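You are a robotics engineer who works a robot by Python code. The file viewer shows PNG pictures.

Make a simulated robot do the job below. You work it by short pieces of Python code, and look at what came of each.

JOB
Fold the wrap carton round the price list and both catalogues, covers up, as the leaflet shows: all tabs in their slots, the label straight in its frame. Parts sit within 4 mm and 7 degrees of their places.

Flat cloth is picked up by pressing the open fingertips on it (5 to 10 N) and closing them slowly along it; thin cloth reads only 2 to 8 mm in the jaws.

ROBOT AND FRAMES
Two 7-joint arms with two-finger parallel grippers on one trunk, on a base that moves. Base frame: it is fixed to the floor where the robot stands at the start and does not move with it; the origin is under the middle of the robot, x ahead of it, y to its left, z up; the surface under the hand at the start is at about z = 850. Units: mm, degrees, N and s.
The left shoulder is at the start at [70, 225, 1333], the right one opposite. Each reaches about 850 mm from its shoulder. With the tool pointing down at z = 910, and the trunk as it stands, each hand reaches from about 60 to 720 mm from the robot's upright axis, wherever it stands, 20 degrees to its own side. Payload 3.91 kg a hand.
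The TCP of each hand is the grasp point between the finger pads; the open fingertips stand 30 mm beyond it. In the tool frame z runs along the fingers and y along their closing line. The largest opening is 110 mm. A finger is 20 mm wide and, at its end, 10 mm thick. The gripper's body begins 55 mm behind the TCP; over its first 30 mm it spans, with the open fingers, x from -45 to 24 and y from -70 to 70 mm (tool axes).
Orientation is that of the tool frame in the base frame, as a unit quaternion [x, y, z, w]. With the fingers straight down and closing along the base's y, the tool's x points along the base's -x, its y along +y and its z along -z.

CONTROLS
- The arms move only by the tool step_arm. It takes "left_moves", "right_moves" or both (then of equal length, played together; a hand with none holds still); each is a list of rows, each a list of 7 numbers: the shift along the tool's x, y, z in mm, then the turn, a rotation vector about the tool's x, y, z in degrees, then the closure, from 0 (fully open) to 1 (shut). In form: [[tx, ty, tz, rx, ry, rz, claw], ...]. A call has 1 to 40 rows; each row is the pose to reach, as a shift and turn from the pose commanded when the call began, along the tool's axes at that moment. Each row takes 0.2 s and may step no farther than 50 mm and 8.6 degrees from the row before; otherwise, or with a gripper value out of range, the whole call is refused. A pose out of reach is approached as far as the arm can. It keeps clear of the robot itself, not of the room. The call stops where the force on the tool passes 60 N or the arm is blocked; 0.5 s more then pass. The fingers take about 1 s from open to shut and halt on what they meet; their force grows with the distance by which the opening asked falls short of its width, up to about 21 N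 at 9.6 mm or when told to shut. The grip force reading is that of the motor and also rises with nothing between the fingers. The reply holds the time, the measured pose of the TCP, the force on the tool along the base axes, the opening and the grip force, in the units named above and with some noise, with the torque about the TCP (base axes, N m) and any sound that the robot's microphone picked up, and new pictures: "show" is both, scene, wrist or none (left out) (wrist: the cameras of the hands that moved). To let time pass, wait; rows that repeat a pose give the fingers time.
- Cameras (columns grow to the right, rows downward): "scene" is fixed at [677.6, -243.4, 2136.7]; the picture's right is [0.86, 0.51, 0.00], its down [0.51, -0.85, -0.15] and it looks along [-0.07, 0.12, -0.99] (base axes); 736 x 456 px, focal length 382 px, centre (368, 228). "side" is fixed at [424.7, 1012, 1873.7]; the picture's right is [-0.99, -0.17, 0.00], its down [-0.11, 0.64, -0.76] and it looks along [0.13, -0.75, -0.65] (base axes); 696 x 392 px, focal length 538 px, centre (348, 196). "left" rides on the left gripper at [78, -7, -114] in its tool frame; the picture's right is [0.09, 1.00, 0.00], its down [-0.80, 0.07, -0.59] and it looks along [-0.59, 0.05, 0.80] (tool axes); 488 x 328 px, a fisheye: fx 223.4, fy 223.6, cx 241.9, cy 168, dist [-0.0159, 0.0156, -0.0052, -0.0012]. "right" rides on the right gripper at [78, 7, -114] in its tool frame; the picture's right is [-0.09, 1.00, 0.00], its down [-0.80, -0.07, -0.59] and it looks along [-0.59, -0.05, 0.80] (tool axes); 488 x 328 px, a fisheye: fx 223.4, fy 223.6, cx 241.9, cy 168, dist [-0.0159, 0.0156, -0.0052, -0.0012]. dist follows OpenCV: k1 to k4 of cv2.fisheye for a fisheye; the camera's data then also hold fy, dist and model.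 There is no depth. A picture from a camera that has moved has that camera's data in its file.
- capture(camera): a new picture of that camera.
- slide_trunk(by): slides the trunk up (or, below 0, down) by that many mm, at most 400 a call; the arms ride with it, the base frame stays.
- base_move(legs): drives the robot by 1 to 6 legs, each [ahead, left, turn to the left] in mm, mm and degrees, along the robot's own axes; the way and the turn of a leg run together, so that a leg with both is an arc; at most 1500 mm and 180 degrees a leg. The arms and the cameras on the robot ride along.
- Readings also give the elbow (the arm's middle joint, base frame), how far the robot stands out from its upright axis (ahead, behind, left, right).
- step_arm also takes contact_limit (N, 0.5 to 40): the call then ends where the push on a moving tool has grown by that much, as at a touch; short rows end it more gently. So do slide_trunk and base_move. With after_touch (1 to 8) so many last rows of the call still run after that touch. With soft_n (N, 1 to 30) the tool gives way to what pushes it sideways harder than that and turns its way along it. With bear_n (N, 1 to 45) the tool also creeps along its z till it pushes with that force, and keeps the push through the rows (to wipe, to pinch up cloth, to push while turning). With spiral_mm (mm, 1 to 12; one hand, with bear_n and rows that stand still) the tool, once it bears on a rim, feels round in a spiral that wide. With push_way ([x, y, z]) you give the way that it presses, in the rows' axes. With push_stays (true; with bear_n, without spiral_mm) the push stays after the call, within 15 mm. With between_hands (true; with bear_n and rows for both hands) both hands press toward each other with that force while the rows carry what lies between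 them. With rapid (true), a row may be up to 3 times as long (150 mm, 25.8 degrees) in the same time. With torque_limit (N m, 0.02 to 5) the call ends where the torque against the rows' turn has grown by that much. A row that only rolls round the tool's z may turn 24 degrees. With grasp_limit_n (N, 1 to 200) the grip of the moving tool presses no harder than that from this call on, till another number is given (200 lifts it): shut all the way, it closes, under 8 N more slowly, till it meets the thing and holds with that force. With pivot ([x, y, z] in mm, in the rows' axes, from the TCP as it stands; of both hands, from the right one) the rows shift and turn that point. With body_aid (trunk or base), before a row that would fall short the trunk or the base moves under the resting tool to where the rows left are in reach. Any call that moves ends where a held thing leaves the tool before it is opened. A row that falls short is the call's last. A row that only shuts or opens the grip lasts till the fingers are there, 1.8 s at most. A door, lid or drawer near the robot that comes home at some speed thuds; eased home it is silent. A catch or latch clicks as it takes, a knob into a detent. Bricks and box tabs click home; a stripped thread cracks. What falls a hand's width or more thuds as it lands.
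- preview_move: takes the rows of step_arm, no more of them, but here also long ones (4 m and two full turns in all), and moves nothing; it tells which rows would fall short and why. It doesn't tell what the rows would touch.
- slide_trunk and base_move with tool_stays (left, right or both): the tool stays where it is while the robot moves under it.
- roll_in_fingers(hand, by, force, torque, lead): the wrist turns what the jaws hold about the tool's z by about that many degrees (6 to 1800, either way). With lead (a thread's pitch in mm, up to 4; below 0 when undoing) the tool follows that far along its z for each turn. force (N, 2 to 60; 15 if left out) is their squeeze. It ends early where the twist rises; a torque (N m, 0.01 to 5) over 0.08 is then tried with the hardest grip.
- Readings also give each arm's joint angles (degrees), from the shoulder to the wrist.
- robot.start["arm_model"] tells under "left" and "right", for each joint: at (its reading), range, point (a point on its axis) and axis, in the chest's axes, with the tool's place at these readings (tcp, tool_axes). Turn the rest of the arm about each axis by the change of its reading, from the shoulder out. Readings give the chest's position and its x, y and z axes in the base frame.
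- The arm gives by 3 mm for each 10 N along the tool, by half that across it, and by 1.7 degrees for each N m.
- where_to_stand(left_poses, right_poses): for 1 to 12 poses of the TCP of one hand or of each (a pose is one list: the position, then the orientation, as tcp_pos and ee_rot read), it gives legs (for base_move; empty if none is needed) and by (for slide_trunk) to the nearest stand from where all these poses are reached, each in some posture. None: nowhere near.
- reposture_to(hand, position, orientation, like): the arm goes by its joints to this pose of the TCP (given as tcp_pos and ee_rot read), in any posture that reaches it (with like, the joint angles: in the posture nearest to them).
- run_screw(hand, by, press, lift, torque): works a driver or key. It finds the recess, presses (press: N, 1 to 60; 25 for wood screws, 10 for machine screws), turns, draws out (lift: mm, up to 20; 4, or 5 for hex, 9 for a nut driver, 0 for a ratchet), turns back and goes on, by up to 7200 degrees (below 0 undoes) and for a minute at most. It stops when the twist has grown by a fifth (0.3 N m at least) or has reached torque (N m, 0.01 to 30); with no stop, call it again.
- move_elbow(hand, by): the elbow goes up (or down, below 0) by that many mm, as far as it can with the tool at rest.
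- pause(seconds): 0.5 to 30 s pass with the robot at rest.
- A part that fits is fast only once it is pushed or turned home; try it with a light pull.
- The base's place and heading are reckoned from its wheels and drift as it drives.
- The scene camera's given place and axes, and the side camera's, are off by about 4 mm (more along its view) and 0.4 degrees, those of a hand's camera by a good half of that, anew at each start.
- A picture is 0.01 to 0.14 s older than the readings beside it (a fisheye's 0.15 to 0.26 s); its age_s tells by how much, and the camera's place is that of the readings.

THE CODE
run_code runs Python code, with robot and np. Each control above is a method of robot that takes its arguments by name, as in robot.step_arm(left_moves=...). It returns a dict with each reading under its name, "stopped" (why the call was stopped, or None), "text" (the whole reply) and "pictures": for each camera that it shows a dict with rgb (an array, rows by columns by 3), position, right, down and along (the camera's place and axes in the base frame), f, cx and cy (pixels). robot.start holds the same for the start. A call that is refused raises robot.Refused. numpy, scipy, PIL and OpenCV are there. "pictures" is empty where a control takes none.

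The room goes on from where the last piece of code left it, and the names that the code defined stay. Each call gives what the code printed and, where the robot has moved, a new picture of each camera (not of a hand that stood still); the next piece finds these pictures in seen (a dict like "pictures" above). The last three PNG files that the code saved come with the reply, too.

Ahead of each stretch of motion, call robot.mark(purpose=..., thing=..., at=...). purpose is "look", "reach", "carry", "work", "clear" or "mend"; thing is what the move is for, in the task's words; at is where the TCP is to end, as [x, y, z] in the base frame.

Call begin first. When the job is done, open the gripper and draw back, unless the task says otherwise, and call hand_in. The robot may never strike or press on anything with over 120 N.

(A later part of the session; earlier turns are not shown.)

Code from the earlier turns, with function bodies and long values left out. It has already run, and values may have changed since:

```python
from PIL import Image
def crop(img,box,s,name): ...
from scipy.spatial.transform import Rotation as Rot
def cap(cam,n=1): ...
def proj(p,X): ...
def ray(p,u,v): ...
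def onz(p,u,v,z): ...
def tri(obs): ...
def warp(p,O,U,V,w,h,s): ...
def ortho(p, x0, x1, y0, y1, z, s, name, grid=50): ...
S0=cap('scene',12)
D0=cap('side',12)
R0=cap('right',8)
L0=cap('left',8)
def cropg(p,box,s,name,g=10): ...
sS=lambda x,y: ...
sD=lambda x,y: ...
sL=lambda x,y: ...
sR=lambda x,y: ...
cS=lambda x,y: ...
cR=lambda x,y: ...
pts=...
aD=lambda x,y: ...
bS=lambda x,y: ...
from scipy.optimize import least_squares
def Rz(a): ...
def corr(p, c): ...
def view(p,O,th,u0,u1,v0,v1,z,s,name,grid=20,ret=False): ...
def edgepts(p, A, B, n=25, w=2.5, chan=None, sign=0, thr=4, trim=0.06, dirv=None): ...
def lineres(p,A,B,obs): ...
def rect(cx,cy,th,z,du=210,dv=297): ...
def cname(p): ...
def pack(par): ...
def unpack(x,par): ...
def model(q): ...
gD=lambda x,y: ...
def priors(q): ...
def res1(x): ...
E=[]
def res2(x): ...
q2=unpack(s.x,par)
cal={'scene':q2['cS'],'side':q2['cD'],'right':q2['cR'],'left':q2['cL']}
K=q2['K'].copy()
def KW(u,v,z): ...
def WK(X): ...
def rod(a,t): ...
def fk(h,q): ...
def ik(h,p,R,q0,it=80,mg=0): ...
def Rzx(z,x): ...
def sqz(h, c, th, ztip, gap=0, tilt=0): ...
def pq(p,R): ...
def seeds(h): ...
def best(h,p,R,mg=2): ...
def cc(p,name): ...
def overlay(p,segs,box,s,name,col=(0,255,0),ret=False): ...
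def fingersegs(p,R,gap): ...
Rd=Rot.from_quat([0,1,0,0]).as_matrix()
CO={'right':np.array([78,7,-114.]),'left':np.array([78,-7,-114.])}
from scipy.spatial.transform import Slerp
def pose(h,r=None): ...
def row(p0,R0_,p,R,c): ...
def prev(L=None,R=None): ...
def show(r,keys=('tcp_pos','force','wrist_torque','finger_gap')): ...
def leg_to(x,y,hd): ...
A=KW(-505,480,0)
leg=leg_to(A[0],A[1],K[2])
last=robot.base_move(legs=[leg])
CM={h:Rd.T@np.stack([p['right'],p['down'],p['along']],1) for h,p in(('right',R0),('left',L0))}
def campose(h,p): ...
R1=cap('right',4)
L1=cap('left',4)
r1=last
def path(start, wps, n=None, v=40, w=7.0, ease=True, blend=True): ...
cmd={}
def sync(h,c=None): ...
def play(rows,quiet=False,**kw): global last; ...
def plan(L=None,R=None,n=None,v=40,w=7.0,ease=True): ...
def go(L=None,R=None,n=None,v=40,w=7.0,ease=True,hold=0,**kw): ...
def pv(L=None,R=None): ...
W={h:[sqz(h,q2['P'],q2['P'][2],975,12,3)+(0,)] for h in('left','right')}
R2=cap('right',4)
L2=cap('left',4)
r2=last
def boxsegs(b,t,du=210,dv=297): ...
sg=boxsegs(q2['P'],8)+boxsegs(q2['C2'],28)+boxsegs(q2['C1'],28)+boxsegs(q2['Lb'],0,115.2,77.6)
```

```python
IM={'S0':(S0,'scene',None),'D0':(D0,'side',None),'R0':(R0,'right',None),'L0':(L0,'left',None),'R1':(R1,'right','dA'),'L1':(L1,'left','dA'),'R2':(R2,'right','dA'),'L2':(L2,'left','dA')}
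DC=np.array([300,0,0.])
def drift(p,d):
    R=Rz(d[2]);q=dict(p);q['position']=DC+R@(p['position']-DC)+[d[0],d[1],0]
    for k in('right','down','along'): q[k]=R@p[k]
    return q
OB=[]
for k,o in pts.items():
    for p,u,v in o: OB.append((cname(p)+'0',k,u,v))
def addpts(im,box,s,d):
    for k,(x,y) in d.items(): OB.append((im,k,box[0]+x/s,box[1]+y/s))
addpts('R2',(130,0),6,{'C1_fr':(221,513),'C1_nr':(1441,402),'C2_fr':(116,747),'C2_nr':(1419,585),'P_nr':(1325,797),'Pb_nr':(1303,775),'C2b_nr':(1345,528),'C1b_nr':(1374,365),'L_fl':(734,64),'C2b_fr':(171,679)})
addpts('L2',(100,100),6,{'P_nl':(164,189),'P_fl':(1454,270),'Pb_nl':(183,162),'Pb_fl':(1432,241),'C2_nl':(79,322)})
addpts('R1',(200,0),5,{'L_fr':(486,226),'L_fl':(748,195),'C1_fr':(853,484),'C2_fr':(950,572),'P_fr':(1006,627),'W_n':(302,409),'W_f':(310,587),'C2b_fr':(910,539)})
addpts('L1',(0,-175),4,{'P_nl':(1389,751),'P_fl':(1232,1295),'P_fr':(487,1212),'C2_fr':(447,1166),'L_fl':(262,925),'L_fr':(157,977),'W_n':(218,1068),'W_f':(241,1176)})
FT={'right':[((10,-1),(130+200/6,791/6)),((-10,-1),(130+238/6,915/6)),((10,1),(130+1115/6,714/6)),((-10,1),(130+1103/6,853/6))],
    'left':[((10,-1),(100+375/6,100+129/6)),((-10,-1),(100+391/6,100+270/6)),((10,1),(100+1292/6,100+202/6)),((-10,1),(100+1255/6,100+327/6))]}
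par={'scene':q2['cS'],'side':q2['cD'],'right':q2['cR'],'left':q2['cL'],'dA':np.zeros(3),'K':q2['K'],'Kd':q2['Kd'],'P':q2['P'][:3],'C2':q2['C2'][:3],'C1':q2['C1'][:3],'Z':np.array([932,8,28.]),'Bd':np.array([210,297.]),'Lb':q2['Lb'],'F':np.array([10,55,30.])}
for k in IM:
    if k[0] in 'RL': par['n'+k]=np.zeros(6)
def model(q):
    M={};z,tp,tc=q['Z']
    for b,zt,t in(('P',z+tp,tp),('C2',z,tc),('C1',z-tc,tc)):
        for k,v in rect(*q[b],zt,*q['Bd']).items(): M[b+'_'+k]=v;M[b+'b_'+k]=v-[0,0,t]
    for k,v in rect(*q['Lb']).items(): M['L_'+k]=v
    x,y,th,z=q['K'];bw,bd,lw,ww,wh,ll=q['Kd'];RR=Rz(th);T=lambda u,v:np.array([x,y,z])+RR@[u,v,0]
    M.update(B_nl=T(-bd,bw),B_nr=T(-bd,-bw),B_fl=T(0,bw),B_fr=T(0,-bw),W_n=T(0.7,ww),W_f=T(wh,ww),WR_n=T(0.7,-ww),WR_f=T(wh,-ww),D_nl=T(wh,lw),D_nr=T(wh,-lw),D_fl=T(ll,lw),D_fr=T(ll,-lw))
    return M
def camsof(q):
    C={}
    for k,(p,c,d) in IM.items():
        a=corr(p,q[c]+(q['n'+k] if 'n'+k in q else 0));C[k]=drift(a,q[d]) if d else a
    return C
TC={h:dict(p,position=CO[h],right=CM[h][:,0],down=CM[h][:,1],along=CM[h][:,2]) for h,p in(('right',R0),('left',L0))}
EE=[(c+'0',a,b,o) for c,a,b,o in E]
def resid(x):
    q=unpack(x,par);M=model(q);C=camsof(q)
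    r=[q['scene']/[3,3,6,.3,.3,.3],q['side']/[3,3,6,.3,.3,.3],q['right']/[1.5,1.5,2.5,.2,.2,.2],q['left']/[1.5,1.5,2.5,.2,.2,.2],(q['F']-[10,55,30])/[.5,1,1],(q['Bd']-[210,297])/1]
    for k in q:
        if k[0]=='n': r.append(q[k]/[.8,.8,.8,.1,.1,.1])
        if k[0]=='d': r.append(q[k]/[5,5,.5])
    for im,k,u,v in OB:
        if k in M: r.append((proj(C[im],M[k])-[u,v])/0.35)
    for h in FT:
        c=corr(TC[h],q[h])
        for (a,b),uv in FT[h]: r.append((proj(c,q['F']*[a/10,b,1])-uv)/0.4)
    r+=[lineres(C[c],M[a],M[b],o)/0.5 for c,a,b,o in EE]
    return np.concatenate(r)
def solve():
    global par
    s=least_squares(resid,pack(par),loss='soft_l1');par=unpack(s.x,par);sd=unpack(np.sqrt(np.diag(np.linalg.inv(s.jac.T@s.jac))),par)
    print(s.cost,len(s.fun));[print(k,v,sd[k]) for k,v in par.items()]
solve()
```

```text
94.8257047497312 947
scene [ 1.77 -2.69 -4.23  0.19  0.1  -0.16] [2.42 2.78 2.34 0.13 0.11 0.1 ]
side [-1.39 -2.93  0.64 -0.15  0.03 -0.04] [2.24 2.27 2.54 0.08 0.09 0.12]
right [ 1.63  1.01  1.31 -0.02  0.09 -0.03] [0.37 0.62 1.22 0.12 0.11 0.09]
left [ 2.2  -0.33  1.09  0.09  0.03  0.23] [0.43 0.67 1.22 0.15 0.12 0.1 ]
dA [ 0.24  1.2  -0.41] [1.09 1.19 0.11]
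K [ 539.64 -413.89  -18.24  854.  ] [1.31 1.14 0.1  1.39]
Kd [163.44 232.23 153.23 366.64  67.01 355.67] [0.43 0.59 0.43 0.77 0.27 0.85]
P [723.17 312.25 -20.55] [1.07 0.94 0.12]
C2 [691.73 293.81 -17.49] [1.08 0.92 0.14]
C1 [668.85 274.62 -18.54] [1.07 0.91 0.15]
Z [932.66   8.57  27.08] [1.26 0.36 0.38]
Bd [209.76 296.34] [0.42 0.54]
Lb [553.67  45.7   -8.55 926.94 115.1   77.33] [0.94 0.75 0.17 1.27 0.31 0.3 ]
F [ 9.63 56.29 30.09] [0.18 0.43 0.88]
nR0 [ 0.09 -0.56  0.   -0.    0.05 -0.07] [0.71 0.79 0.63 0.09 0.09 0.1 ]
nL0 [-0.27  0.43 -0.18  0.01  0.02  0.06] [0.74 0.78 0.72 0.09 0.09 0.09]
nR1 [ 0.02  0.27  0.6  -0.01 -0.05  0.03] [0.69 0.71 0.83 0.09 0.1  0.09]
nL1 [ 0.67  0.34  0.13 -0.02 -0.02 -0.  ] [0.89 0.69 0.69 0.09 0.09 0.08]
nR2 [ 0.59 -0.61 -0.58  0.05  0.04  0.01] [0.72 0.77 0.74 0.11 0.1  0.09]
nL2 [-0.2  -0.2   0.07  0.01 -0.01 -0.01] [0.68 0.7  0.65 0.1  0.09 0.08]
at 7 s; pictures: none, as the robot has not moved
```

```python
for k in cal: cal[k]=par[k]
def toodo(b,d):
    X=DC+Rz(d[2]).T@(np.array([b[0]-d[0],b[1]-d[1],0])-DC);return np.array([X[0],X[1],b[2]-d[2]])
dcur=par['dA'];Po=toodo(par['P'],dcur);K[:3]=toodo(par['K'],dcur);print(Po,K)
for h,p in(('left',L2),('right',R2)):
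    cp,cR=campose(h,p);cmd[h]=((cp*2+pose(h)[0]*0.5+cmd[h][0]*0.5)/3,cmd[h][1],0)
W={h:[sqz(h,Po,Po[2],945,7,3)+(0,),sqz(h,Po,Po[2],934.5,4,3)+(0,)] for h in('left','right')}
robot.mark(purpose='reach',thing='price list',at=[float(a) for a in W['right'][-1][0]])
go(W['left'],W['right'],v=12)
R3=cap('right',4);L3=cap('left',4)
sg=boxsegs(list(Po)+[941],8.3)
Image.fromarray(np.vstack([overlay(cc(R3,'right'),sg,(90,90,400,200),5,'',ret=True),overlay(cc(L3,'left'),sg,(80,90,390,200),5,'',ret=True)])).save('a.png')
for h,p in(('left',L3),('right',R3)): print(h,campose(h,p)[0],pose(h)[0],cmd[h][0])
```

```text
[720.72 314.05 -20.14] [ 542.34 -413.38  -17.84  853.53]
left meas-cmd K [0.15 1.76 0.66] rot [-0.03 -0.12  0.1 ]
right meas-cmd K [-1.03 -1.09 -0.54] rot [ 0.16 -0.26 -0.07]
t 8.1 stopped: None | base [204.1, 194.6, -17.4] chest [209.5, 198.3, 1335.4]
left K [-46.24 912.79 964.6 ] F [0.06 0.13 0.4 ] T [-0.02, -0.02, -0.01] gap 110.2 gf 0.2 q [100.7, 66.5, -124.8, 87.4, -64.1, 8.0, 18.3]
right K [-60.64 582.09 963.4 ] F [ 0.15 -0.79 -0.6 ] T [-0.01, 0.01, 0.01] gap 110.0 gf 0.1 q [98.3, -9.5, -122.4, 77.5, -55.1, 14.5, 92.6]
{"left joints allow a turn about the tool's z of": [190.0, -160.0], "right joints allow a turn about the tool's z of": [100.0, -90.0]}
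left [776.45 468.22 964.29] [777.9 469.7 964.6] [777.22 468.07 963.94]
right [664.24 160.72 964.7 ] [662.9 159.3 963.4] [664.22 160.03 963.94]
at 8 s; pictures: scene, right, left, side, a.png
```

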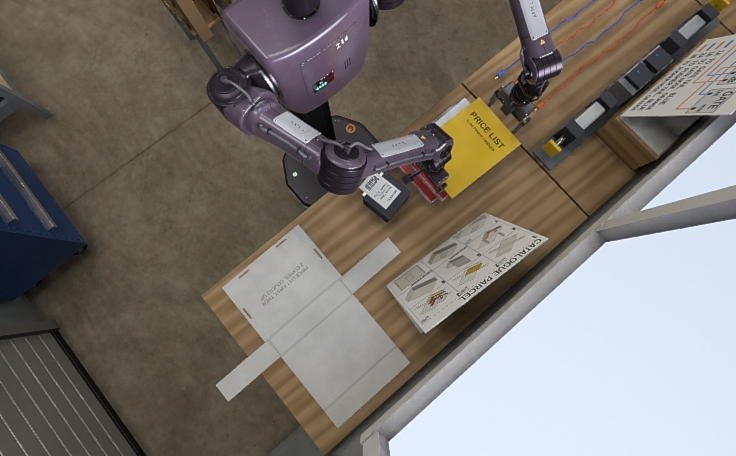

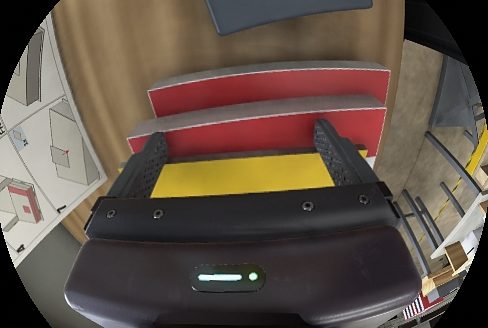

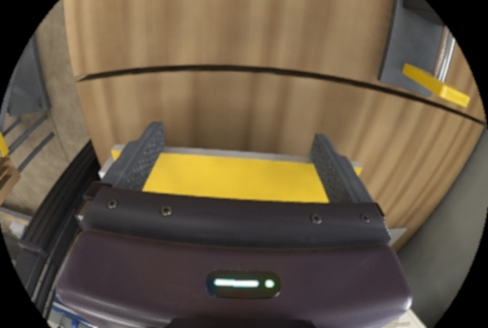

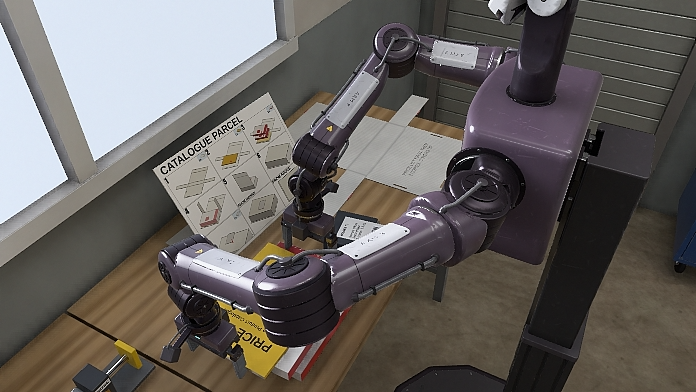

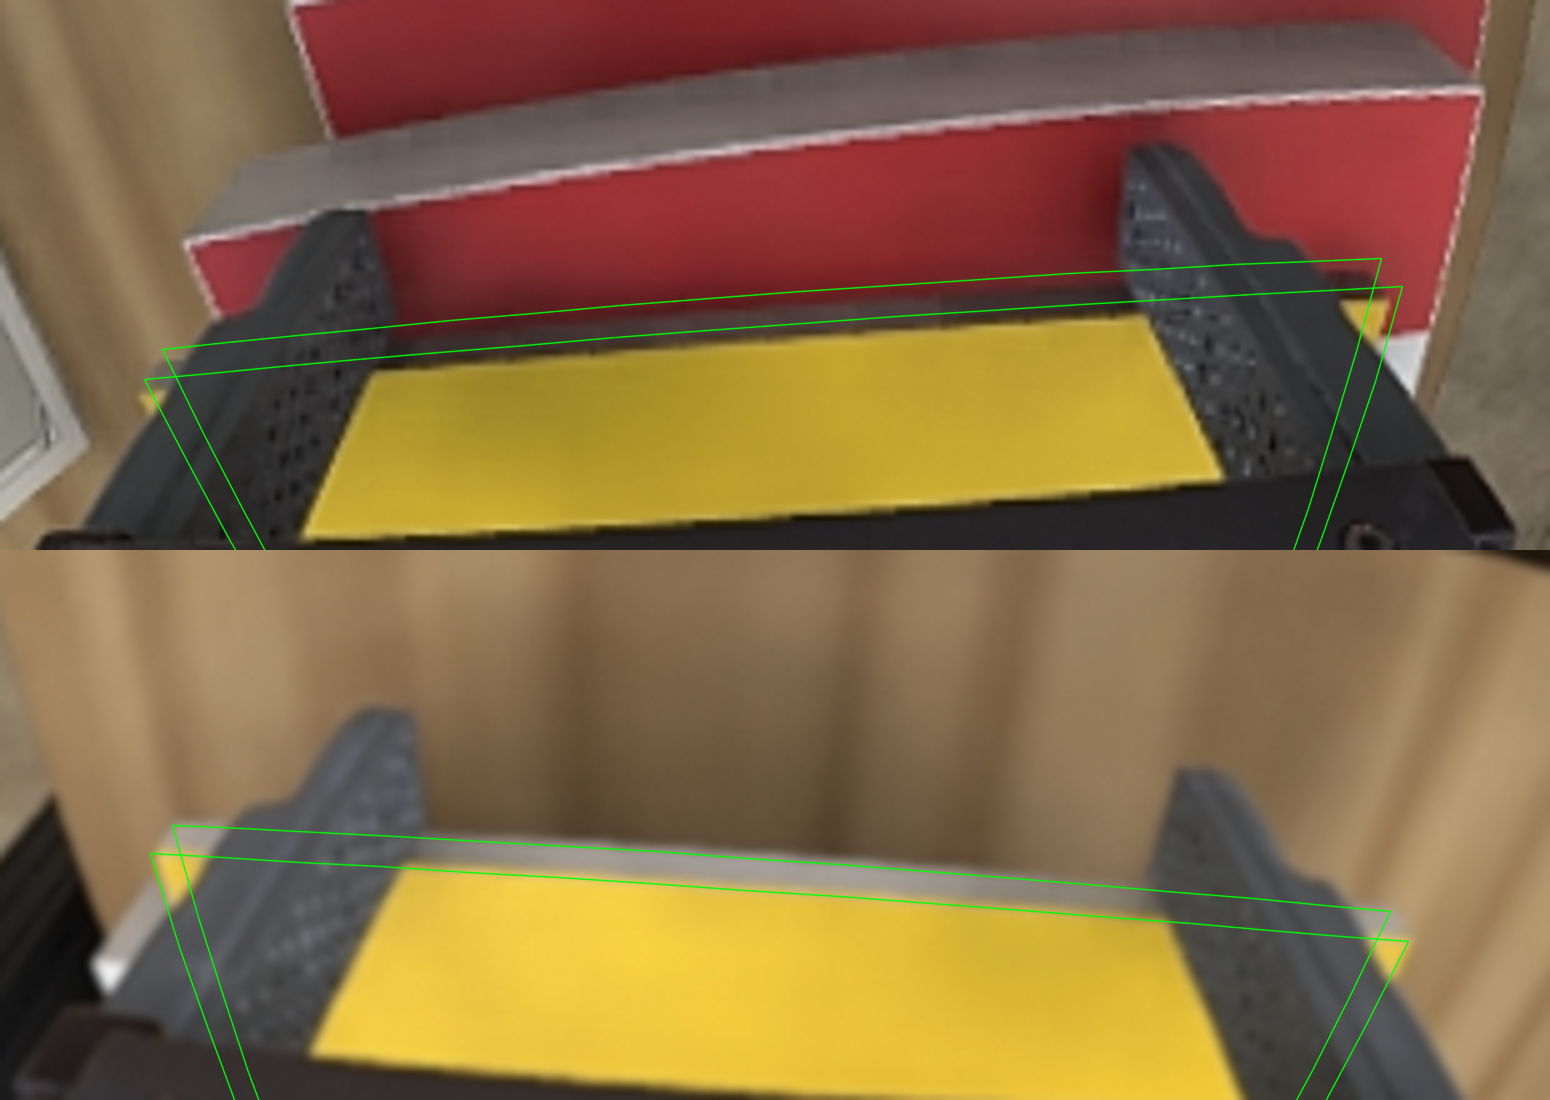

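```python
def fitbook(p,obs,b0,t=0,edges=()):
    def f(b):
        T=rect(*b);T.update({'b'+k:v-[0,0,t] for k,v in T.items()})
        return np.concatenate([proj(p,T[k])-uv for k,uv in obs.items()]+[lineres(p,T[a],T[c],o)*0.5 for a,c,o in edges])
    s=least_squares(f,b0);return s.x,np.abs(s.fun).max()
def px(box,s,d): return {k:np.array([box[0]+x/s,box[1]+y/s]) for k,(x,y) in d.items()}
def rel(h,p,b):
    cp,cR=campose(h,p);e=cp+cR@[-10,0,30];d=Rz(b[2]).T@(e-[b[0],b[1],b[3]]);yv=Rz(b[2]).T@cR[:,1]
    return np.r_[d,np.degrees(np.arctan(yv[1]/yv[0]))]
for h,p,o,t in[('right',R3,px((90,90),5,{'fr':(139,394),'nr':(1390,299)}),8),('right',R3,px((90,90),5,{'fr':(182,240),'nr':(1485,88)}),8),('left',L3,px((80,-20),5,{'nl':(156,848),'fl':(1411,940)}),8),
               ('right',R2,px((130,0),6,{'fr':(116,747),'nr':(1419,585)}),8),('left',L2,px((100,100),6,{'nl':(164,189),'fl':(1454,270)}),8)]:
    b,e=fitbook(cc(p,h),o,list(Po)+[940],t);print(h,b,e,rel(h,p,b))
print(toodo(par['C2'],dcur))
def fkw(h,r):
    p,R,_,_=fk(h,r[h+'_joint angles']);A=np.array(r['chest axes']).T;return np.array(r['chest position'])+A@p,A@R
for r,pl,pr in((robot.start,L0,R0),(r1,L1,R1),(r2,L2,R2),(last,L3,R3)):
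    for h,p in(('left',pl),('right',pr)):
        cp,cR=campose(h,p);fp,fR=fkw(h,r);tp,tR=pose(h,r);print(h,'cam-fk',cp-fp,'read-fk',tp-fp,np.degrees(Rot.from_matrix(cR@fR.T).as_rotvec()),np.degrees(Rot.from_matrix(tR@fR.T).as_rotvec()))
```

```text
right [723.14 315.69 -19.97 941.59] 1.4210854715202004e-13 [  -2.25 -154.13   -6.29   -0.43]
right [692.08 296.46 -17.23 932.35] 7.105427357601002e-14 [  14.36 -126.28    2.94   -3.17]
left [721.21 314.17 -20.36 940.37] 1.2789769243681803e-13 [ -1.71 152.11  -5.51   0.35]
right [690.31 295.91 -17.08 933.37] 8.526512829121202e-14 [  17.54 -135.83   42.83   -3.62]
left [721.06 313.45 -20.17 941.53] 5.684341886080802e-14 [  1.87 156.87  33.7   -0.44]
[689.41 295.38 -17.08]
left cam-fk [ 6.78  1.15 -2.47] read-fk [ 4.38  0.55 -1.87] [-0.05  0.19 -0.07] [-0.05  0.19 -0.07]
right cam-fk [ 6.2   3.74 -0.42] read-fk [ 5.6   0.34 -1.62] [0.03 0.17 0.07] [0.03 0.17 0.07]
left cam-fk [ 4.69 -1.21 -2.7 ] read-fk [ 5.26 -1.44 -1.69] [ 0.1   0.25 -0.06] [ 0.01  0.34 -0.07]
right cam-fk [ 4.13  0.82 -1.56] read-fk [ 4.12  0.18 -1.67] [0.13 0.15 0.01] [0.07 0.31 0.1 ]
left cam-fk [ 5.13 -1.26 -3.6 ] read-fk [ 5.36 -0.87 -2.77] [-0.09  0.25 -0.11] [-0.02  0.21  0.05]
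right cam-fk [ 6.31  2.93 -1.73] read-fk [ 5.01 -0.21 -2.58] [0.12 0.31 0.05] [-0.02  0.24  0.13]
left cam-fk [ 4.99 -0.53 -2.87] read-fk [ 6.44  0.95 -2.56] [ 0.07  0.14 -0.07] [ 0.    0.12 -0.1 ]
right cam-fk [ 6.73  2.23 -1.33] read-fk [ 5.39  0.81 -2.62] [ 0.13  0.13 -0.13] [0.12 0.06 0.05]
at 8 s; pictures: none, as the robot has not moved
```

```python
def sh(h,d,th=None,c=None):
    return (cmd[h][0]+Rz(K[2] if th is None else th)@np.array(d,float),cmd[h][1],cmd[h][2] if c is None else c)
def fl(p): return [float(a) for a in p]
robot.mark(purpose='reach',thing='price list',at=fl(sh('right',[0,6.3,0],Po[2])[0]))
go([sh('left',[0,-4.3,0],Po[2])],[sh('right',[0,6.3,0],Po[2])],v=4)
def carry(steps,N,v=40,w=5,pre=0,hold=0,ease=True,**kw):
    # steps: list of (shift in base axes, yaw) of the middle between the hands
    global last
    mid=(cmd['left'][0]+cmd['right'][0])/2
    P=path((np.zeros(3),np.eye(3),0),[(np.array(d,float),Rz(a),0) for d,a in steps],None,v,w,ease)
    P=[(np.zeros(3),np.eye(3),0)]*pre+P+[P[-1]]*hold
    a={}
    for h in('left','right'):
        p0,R0_,c=cmd[h];a[h+'_moves']=[row(p0,R0_,p0+d,R@R0_,c) for d,R,_ in P]
    last=robot.step_arm(**a,between_hands=True,bear_n=N,pivot=fl(cmd['right'][1].T@(mid-cmd['right'][0])),**kw)
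    d,R,_=P[-1]
    for h in('left','right'):
        p0,R0_,c=cmd[h];cmd[h]=(mid+d+R@(p0-mid),R@R0_,c);p,Rm=pose(h)
        print(h,'meas-cmd K',Rz(K[2]).T@(p-cmd[h][0]),'rot',Rz(K[2]).T@np.degrees(Rot.from_matrix(Rm@cmd[h][1].T).as_rotvec()))
    show(last)
robot.mark(purpose='carry',thing='price list',at=fl(sh('right',[-20,0,35])[0]))
carry([([0,0,8],0),(Rz(K[2])@[-20,0,35],0)],15,v=14,pre=4)
print(last['text'][-600:])
```

```text
left meas-cmd K [0.07 0.31 0.86] rot [-0.03 -0.12  0.1 ]
right meas-cmd K [ 0.32 -2.57 -2.54] rot [ 0.16 -0.26 -0.16]
t 9.0 stopped: None | base [204.1, 194.6, -17.4] chest [209.4, 198.2, 1335.4]
left K [-46.49 907.04 964.8 ] F [0.13 0.57 0.  ] T [0.03, -0.01, 0.0] gap 110.2 gf 0.0 q [100.6, 66.3, -124.6, 87.9, -64.2, 7.7, 18.9]
right K [-59.04 586.91 961.4 ] F [-0.35 -0.53 -0.3 ] T [-0.04, 0.02, 0.07] gap 110.0 gf 0.2 q [98.1, -10.7, -122.3, 75.9, -55.4, 15.0, 92.4]
{"left joints allow a turn about the tool's z of": [190.0, -160.0], "right joints allow a turn about the tool's z of": [100.0, -80.0]}
left meas-cmd K [ -0.49 -12.82  -0.64] rot [-0.03 -0.12  0.1 ]
right meas-cmd K [ 0.25 11.15 -1.84] rot [ 0.16 -0.26 -0.16]
t 11.1 stopped: None | base [204.1, 194.6, -17.4] chest [209.4, 198.5, 1335.3]
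left K [-67.06 893.91 998.3 ] F [-0.16  0.16 -0.2 ] T [0.04, 0.01, -0.01] gap 110.2 gf 0.0 q [105.3, 71.5, -122.2, 96.3, -70.7, 5.4, 21.4]
right K [-79.11 600.62 997.1 ] F [-0.67 -0.21 -0.4 ] T [0.02, 0.01, 0.02] gap 110.0 gf 0.0 q [101.4, -10.6, -117.6, 80.2, -59.1, 15.2, 95.7]
{"left joints allow a turn about the tool's z of": [190.0, -150.0], "right joints allow a turn about the tool's z of": [90.0, -90.0]}
orce: [-0.7, 0.0, -0.4]
right_wrist_torque: [0.02, 0.01, 0.02]
right_finger_gap: 110.0
right_grasp_force: 0.0
right_joint angles: [101.4, -10.6, -117.6, 80.2, -59.1, 15.2, 95.7]
right_elbow: [497.0, -55.4, 1384.3]
left joints allow a turn about the tool's z of: [190.0, -150.0]
right joints allow a turn about the tool's z of: [90.0, -90.0]
trunk travel left (down, up): [-828.0, 112.0]
robot x, y, heading: [204.1, 194.6, -17.4]
stands out: [516.0, 265.0, 577.0, 286.0]
chest position: [209.4, 198.5, 1335.3]
chest axes: [[0.9545, -0.2983, -0.0042], [0.2983, 0.9545, -0.0026], [0.0048, 0.0013, 1.0]]
at 11 s; pictures: scene, right, left, side
```

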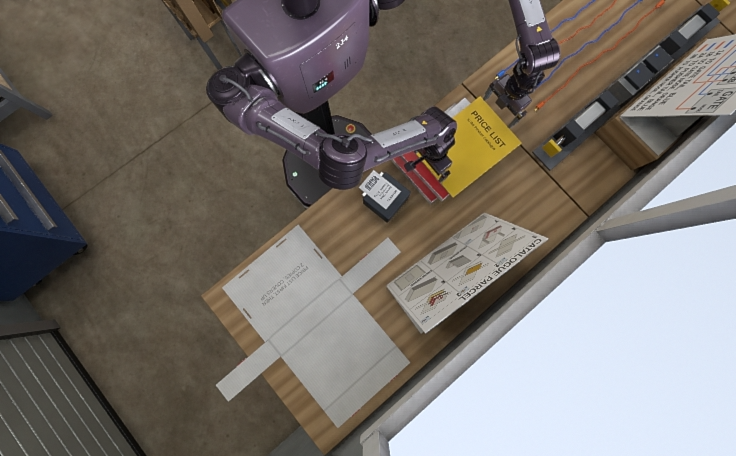

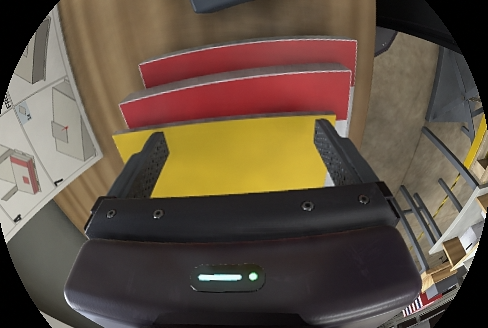

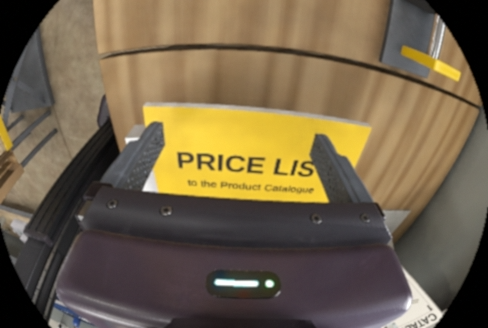

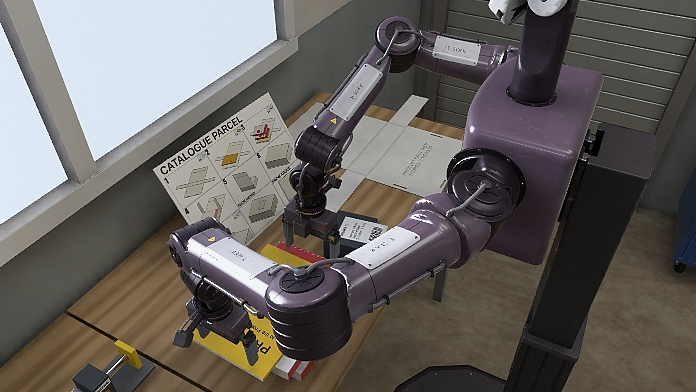

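```python
R4=cap('right',4);L4=cap('left',4);S4=cap('scene',6);r4=last
cropg(R4,(100,20,370,170),6,'a.png');cropg(L4,(120,85,390,175),6,'b.png')
d=np.abs(S4['rgb'].astype(int)-S0['rgb']).clip(0,85).astype(np.uint8)*3
crop(d,(370,70,550,220),6,'c.png')
for h,p in(('left',L4),('right',R4)): print(h,campose(h,p)[0],pose(h)[0],fkw(h,last)[0])
```

```text
left [752.59 457.69 998.83] [752.3 458.1 998.3] [ 746.66  458.71 1001.95]
right [652.35 184.93 997.67] [651.  182.6 997.1] [ 645.79  183.46 1000.59]
at 11 s; pictures: a.png, b.png, c.png
```

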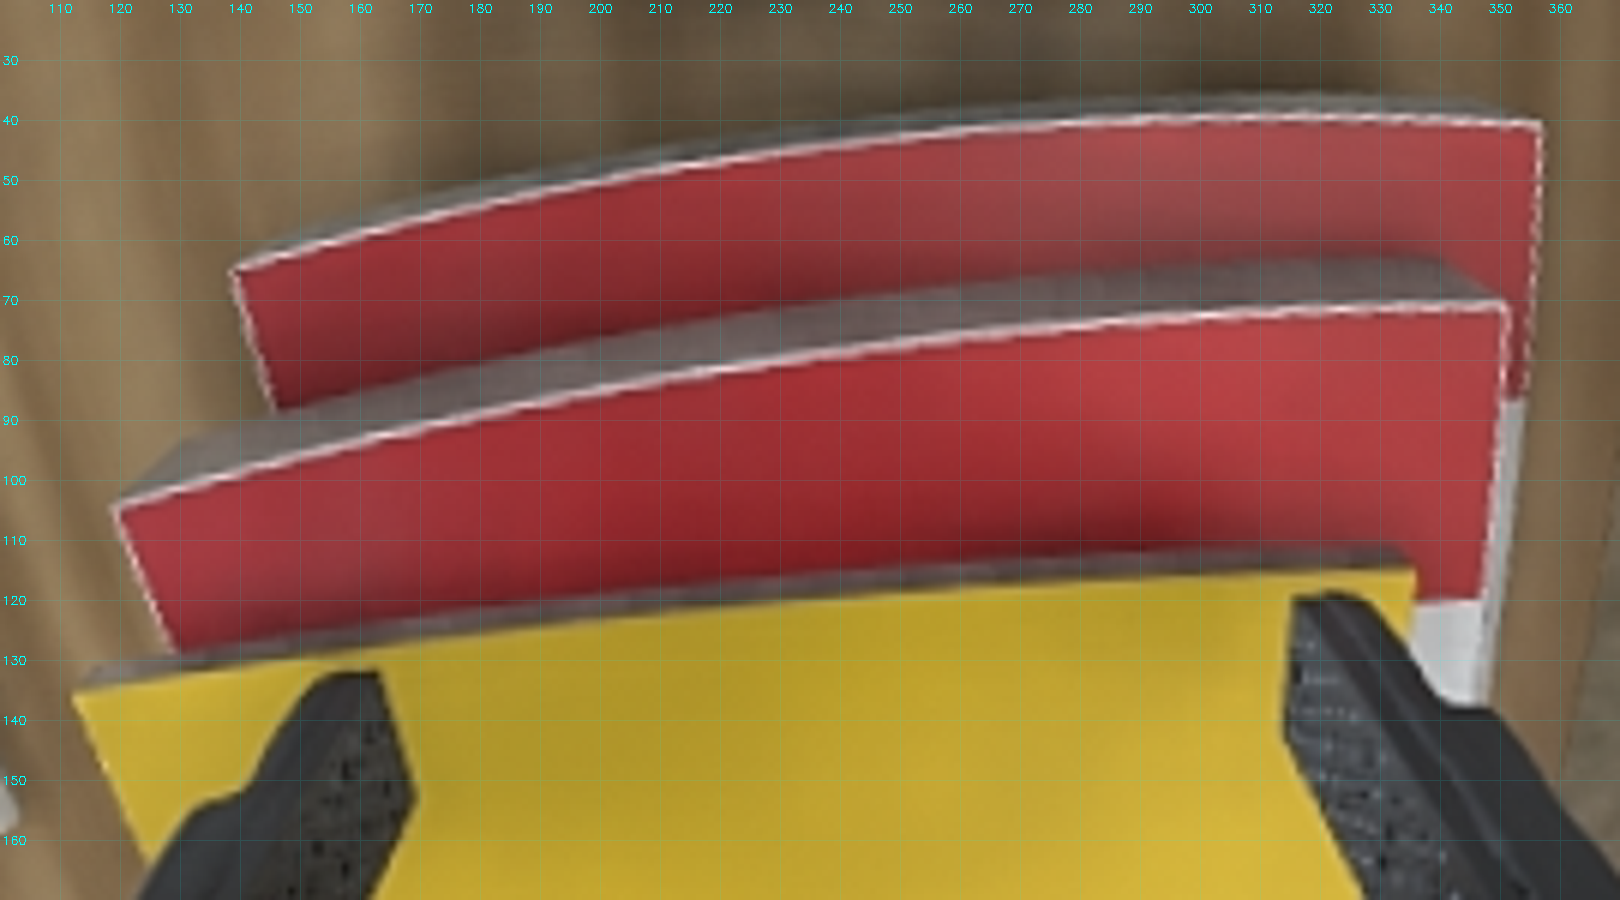

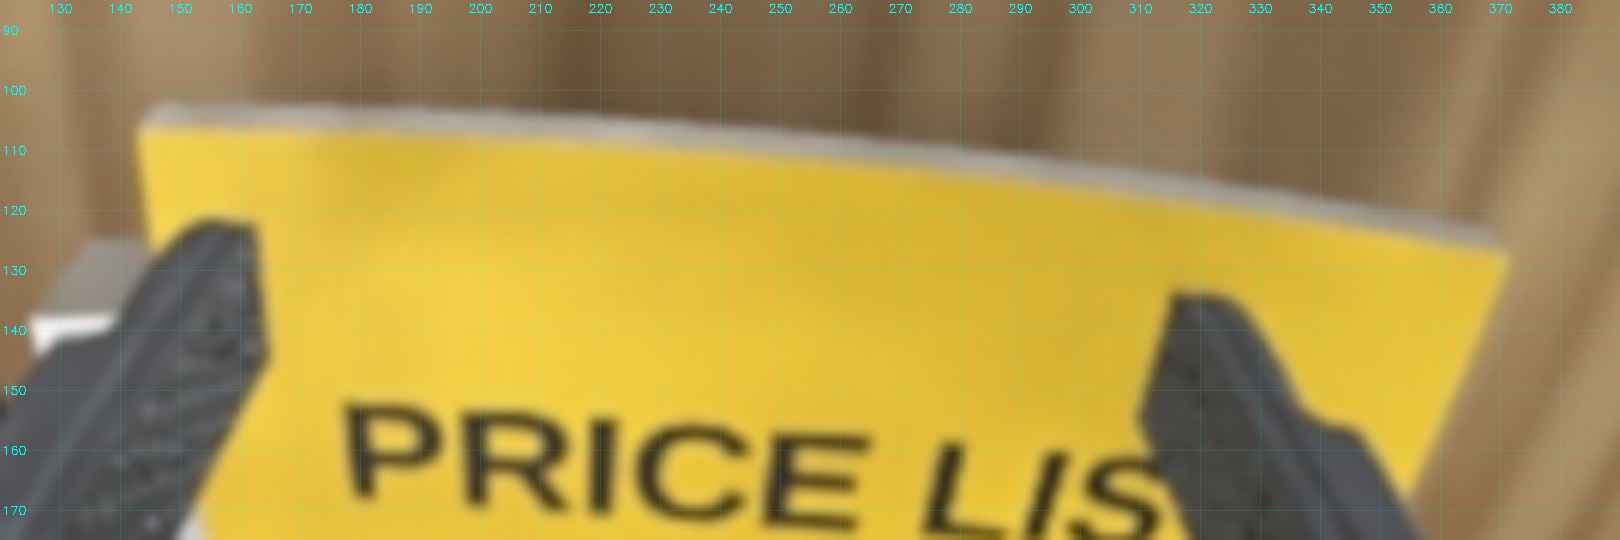

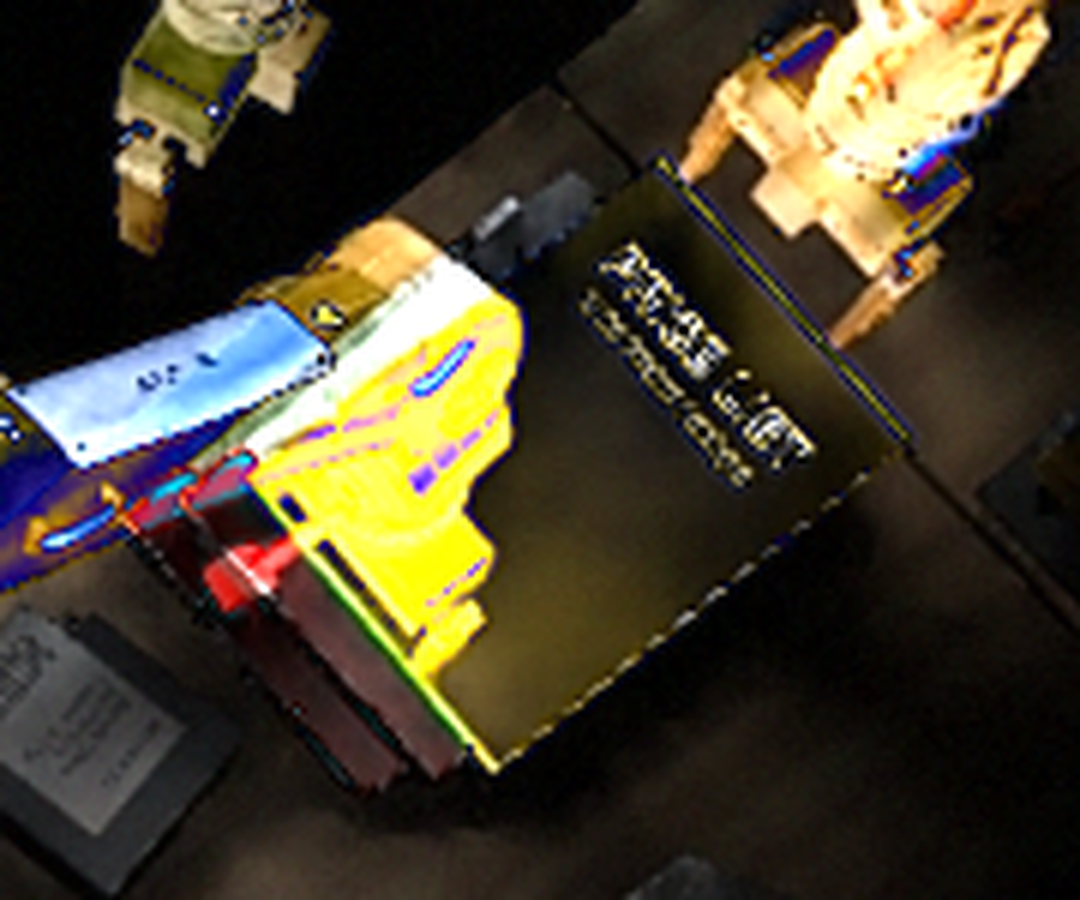

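```python
for h,p,o in[('right',R4,px((100,20),6,{'fr':(71,694),'nr':(1416,568)})),('right',R4,px((100,20),6,{'fr':(108,504),'nr':(1509,300)})),('right',R4,px((100,20),6,{'fr':(228,267),'nr':(1543,120)})),('left',L4,px((120,85),6,{'nl':(135,127),'fl':(1513,254)}))]:
    b,e=fitbook(cc(p,h),o,list(Po)+[940],8);print(h,b,WK([b[0],b[1],b[3]]),rel(h,p,b))
print(WK([Po[0],Po[1],0]))
```

```text
right [724.03 319.8  -20.11 939.68] [-51.61 753.6  939.68] [ -20.79 -139.67   28.59   -0.24]
right [691.54 296.07 -17.06 930.93] [-75.27 721.06 930.93] [  -4.1  -106.15   37.33   -3.29]
right [668.38 277.4  -18.02 902.98] [-91.6  696.19 902.98] [ 13.93 -81.28  65.28  -2.33]
left [723.76 318.36 -20.15 940.21] [-51.42 752.14 940.21] [-20.88 129.19  29.17   0.11]
[-53.  747.1   0. ]
at 11 s; pictures: none, as the robot has not moved
```

```python
bR=[724.03,319.8,-20.11];bL=[723.76,318.36,-20.15]
for h,p in(('left',L4),('right',R4)): cmd[h]=(campose(h,p)[0],cmd[h][1],0)
W={h:[sqz(h,b,b[2],952,6,3)+(0,),sqz(h,b,b[2],934,4,3)+(0,)] for h,b in(('left',bL),('right',bR))}
robot.mark(purpose='mend',thing='price list',at=fl(W['right'][-1][0]))
go(W['left'],W['right'],v=15,quiet=True)
c0=dict(cmd)
go([sh('left',[0,0,-10])],[sh('right',[0,0,-10])],v=1.25,ease=False,contact_limit=3)
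R5=cap('right',4);L5=cap('left',4);r5=last
for h,p in(('left',L5),('right',R5)): print(h,campose(h,p)[0],pose(h)[0],fkw(h,last)[0],c0[h][0])
Image.fromarray(np.vstack([overlay(R5,[],(90,90,400,200),5,'',ret=True),overlay(L5,[],(80,90,390,200),5,'',ret=True)])).save('a.png')
```

```text
left meas-cmd K [0.3  0.12 8.66] rot [-0.03 -0.12  0.11]
right meas-cmd K [-0.57 -2.54  8.26] rot [ 0.16 -0.26 -0.19]
t 13.9 stopped: stopped in row 4 (right hand): the force on the tool changed by as much as was asked; the commanded pose now lies on the row's line, as far along as the tool got | base [204.1, 194.6, -17.4] chest [209.4, 198.3, 1335.3]
left K [-44.5  916.19 962.1 ] F [-0.34  0.41 -0.1 ] T [0.0, 0.03, -0.03] gap 110.2 gf 0.1 q [98.8, 66.5, -122.9, 85.8, -64.5, 7.9, 16.9]
right K [-58.69 587.12 961.7 ] F [0.38 0.44 0.1 ] T [0.02, 0.01, 0.0] gap 110.0 gf 0.1 q [97.0, -10.4, -121.4, 75.3, -56.4, 14.1, 91.5]
{"left joints allow a turn about the tool's z of": [190.0, -160.0], "right joints allow a turn about the tool's z of": [100.0, -90.0], 'stopped in row 4 (right hand)': "the force on the tool changed by as much as was asked; the commanded pose now lies on the row's line, as far along as the tool got"}
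left [779.57 472.12 961.56] [780.6 472.4 962.1] [774.76 473.58 964.21] [780.27 472.38 963.44]
right [666.84 166.1  962.76] [666.3 163.5 961.7] [661.39 164.34 964.49] [667.62 165.75 963.44]
at 14 s; pictures: scene, right, left, side, a.png
```

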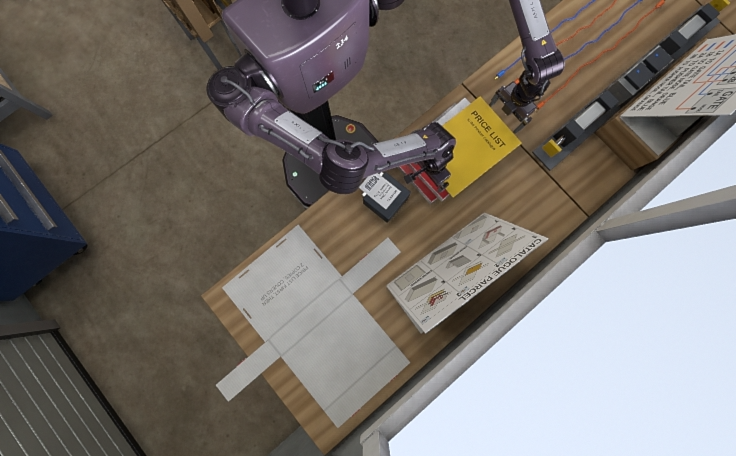

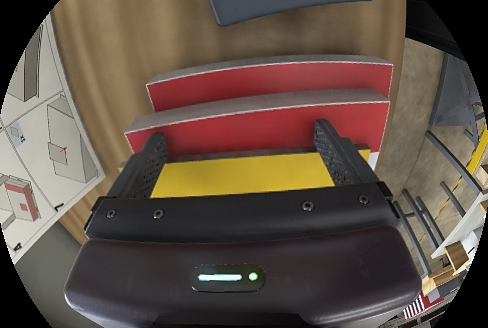

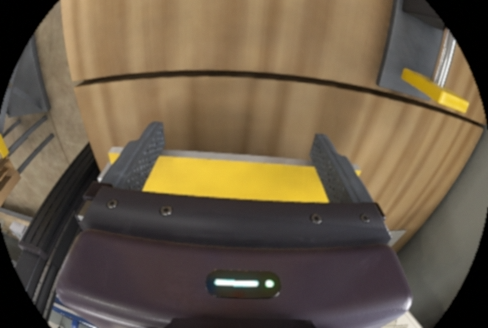

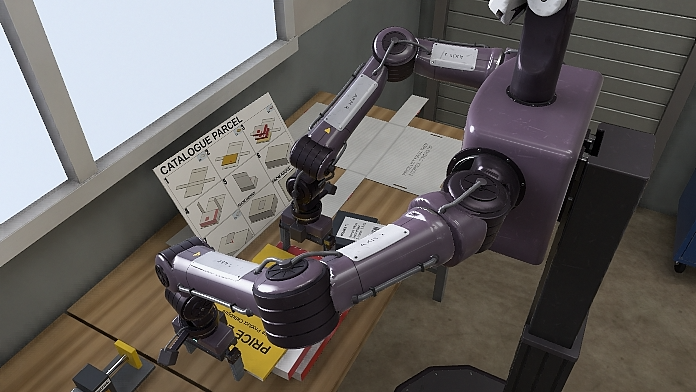

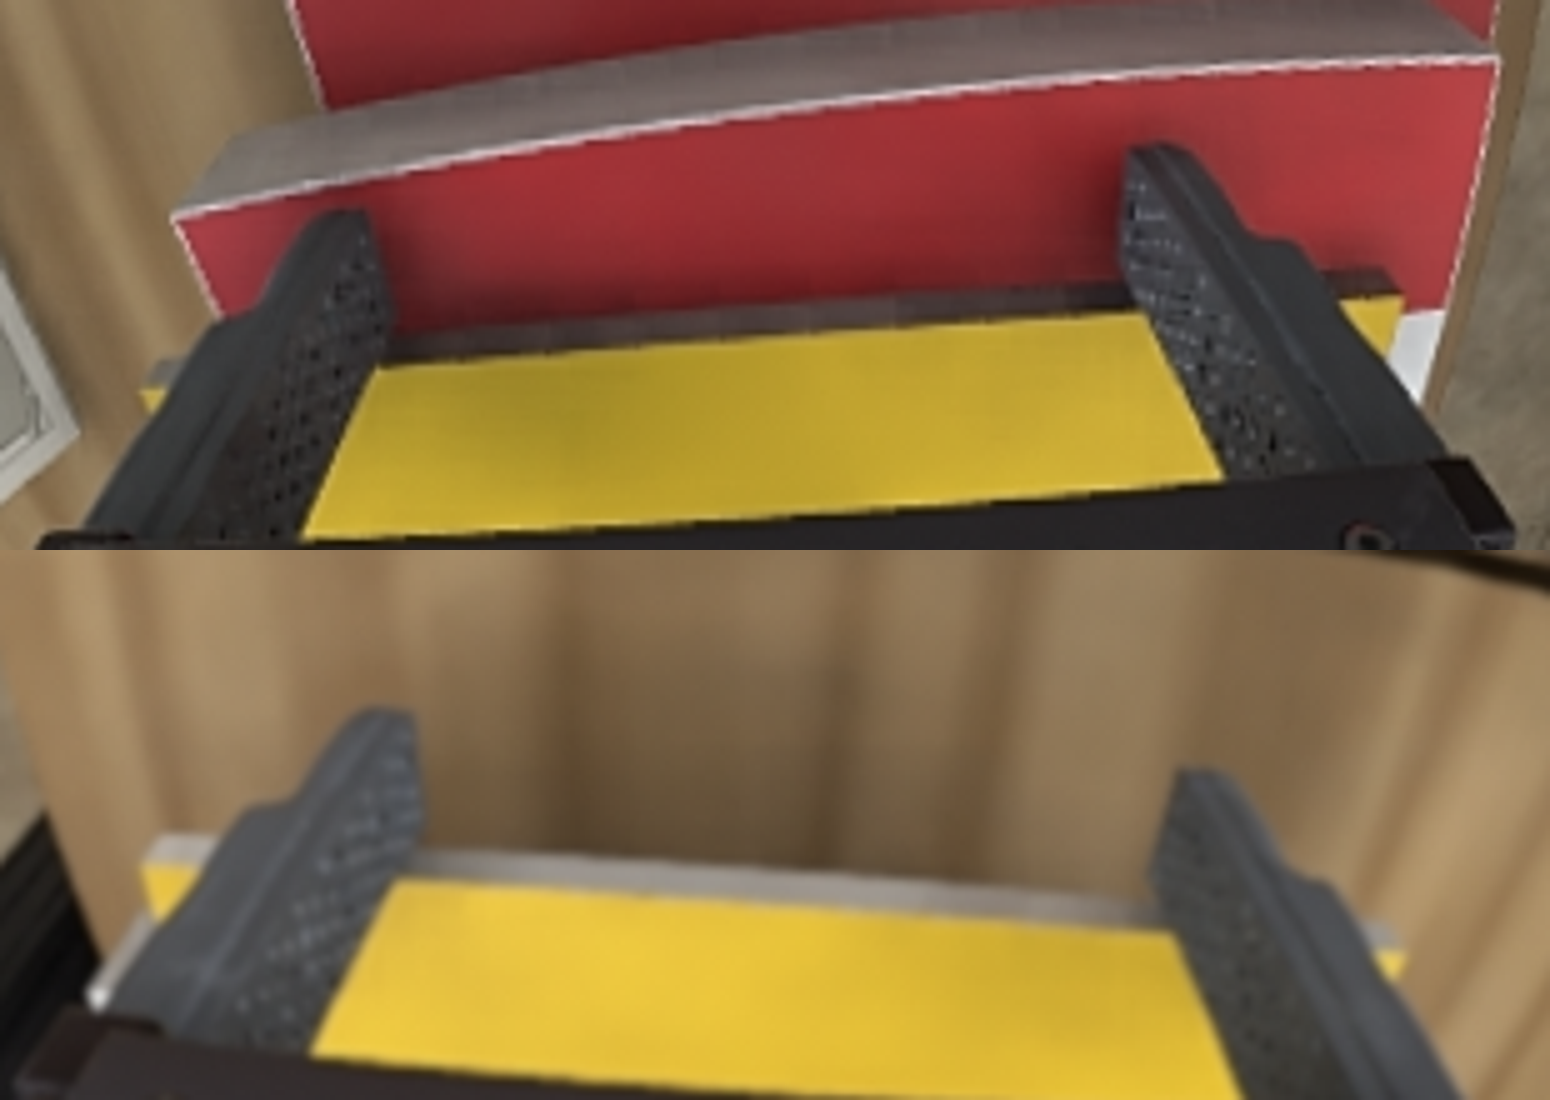

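```python
for h in('left','right'): cmd[h]=(c0[h][0]-[0,0,1.3],c0[h][1],0)
robot.mark(purpose='mend',thing='price list',at=fl(sh('right',[0,6,0],bR[2])[0]))
carry([([0,0,0.4],0)],16,hold=6,ease=False)
R6=cap('right',4);L6=cap('left',4);r6=last
for h,p in(('left',L6),('right',R6)): print(h,campose(h,p)[0],pose(h)[0],fkw(h,last)[0])
Image.fromarray(np.vstack([overlay(R6,[],(90,90,400,200),5,'',ret=True),overlay(L6,[],(80,90,390,200),5,'',ret=True)])).save('a.png')
```

```text
left meas-cmd K [-2.4  -4.53 -1.44] rot [ 1.35 -0.02 -0.05]
right meas-cmd K [ 0.75  2.82 -0.84] rot [-1.35  0.02 -0.09]
t 15.4 stopped: None | base [204.1, 194.6, -17.4] chest [209.2, 198.6, 1335.4]
left K [-47.21 911.54 961.1 ] F [ 0.99 16.18  1.6 ] T [0.45, -0.16, -0.29] gap 110.2 gf 0.1 q [98.7, 66.3, -122.6, 87.4, -64.9, 5.9, 18.4]
right K [-57.37 592.49 961.7 ] F [ -0.7  -15.77   2.7 ] T [-0.41, 0.24, 0.27] gap 110.0 gf 0.1 q [96.7, -12.9, -121.7, 72.2, -58.0, 15.7, 90.8]
{'left_mean force': [5.27, 14.42, 0.39], 'right_mean force': [-5.11, -13.72, 2.07], "left joints allow a turn about the tool's z of": [190.0, -160.0], "right joints allow a turn about the tool's z of": [100.0, -80.0]}
left [775.99 468.67 962.08] [776.6 468.8 961.1] [771.62 468.92 964.12]
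right [670.84 170.41 962.18] [669.2 168.2 961.7] [664.11 169.65 964.66]
at 15 s; pictures: scene, right, left, side, a.png
```

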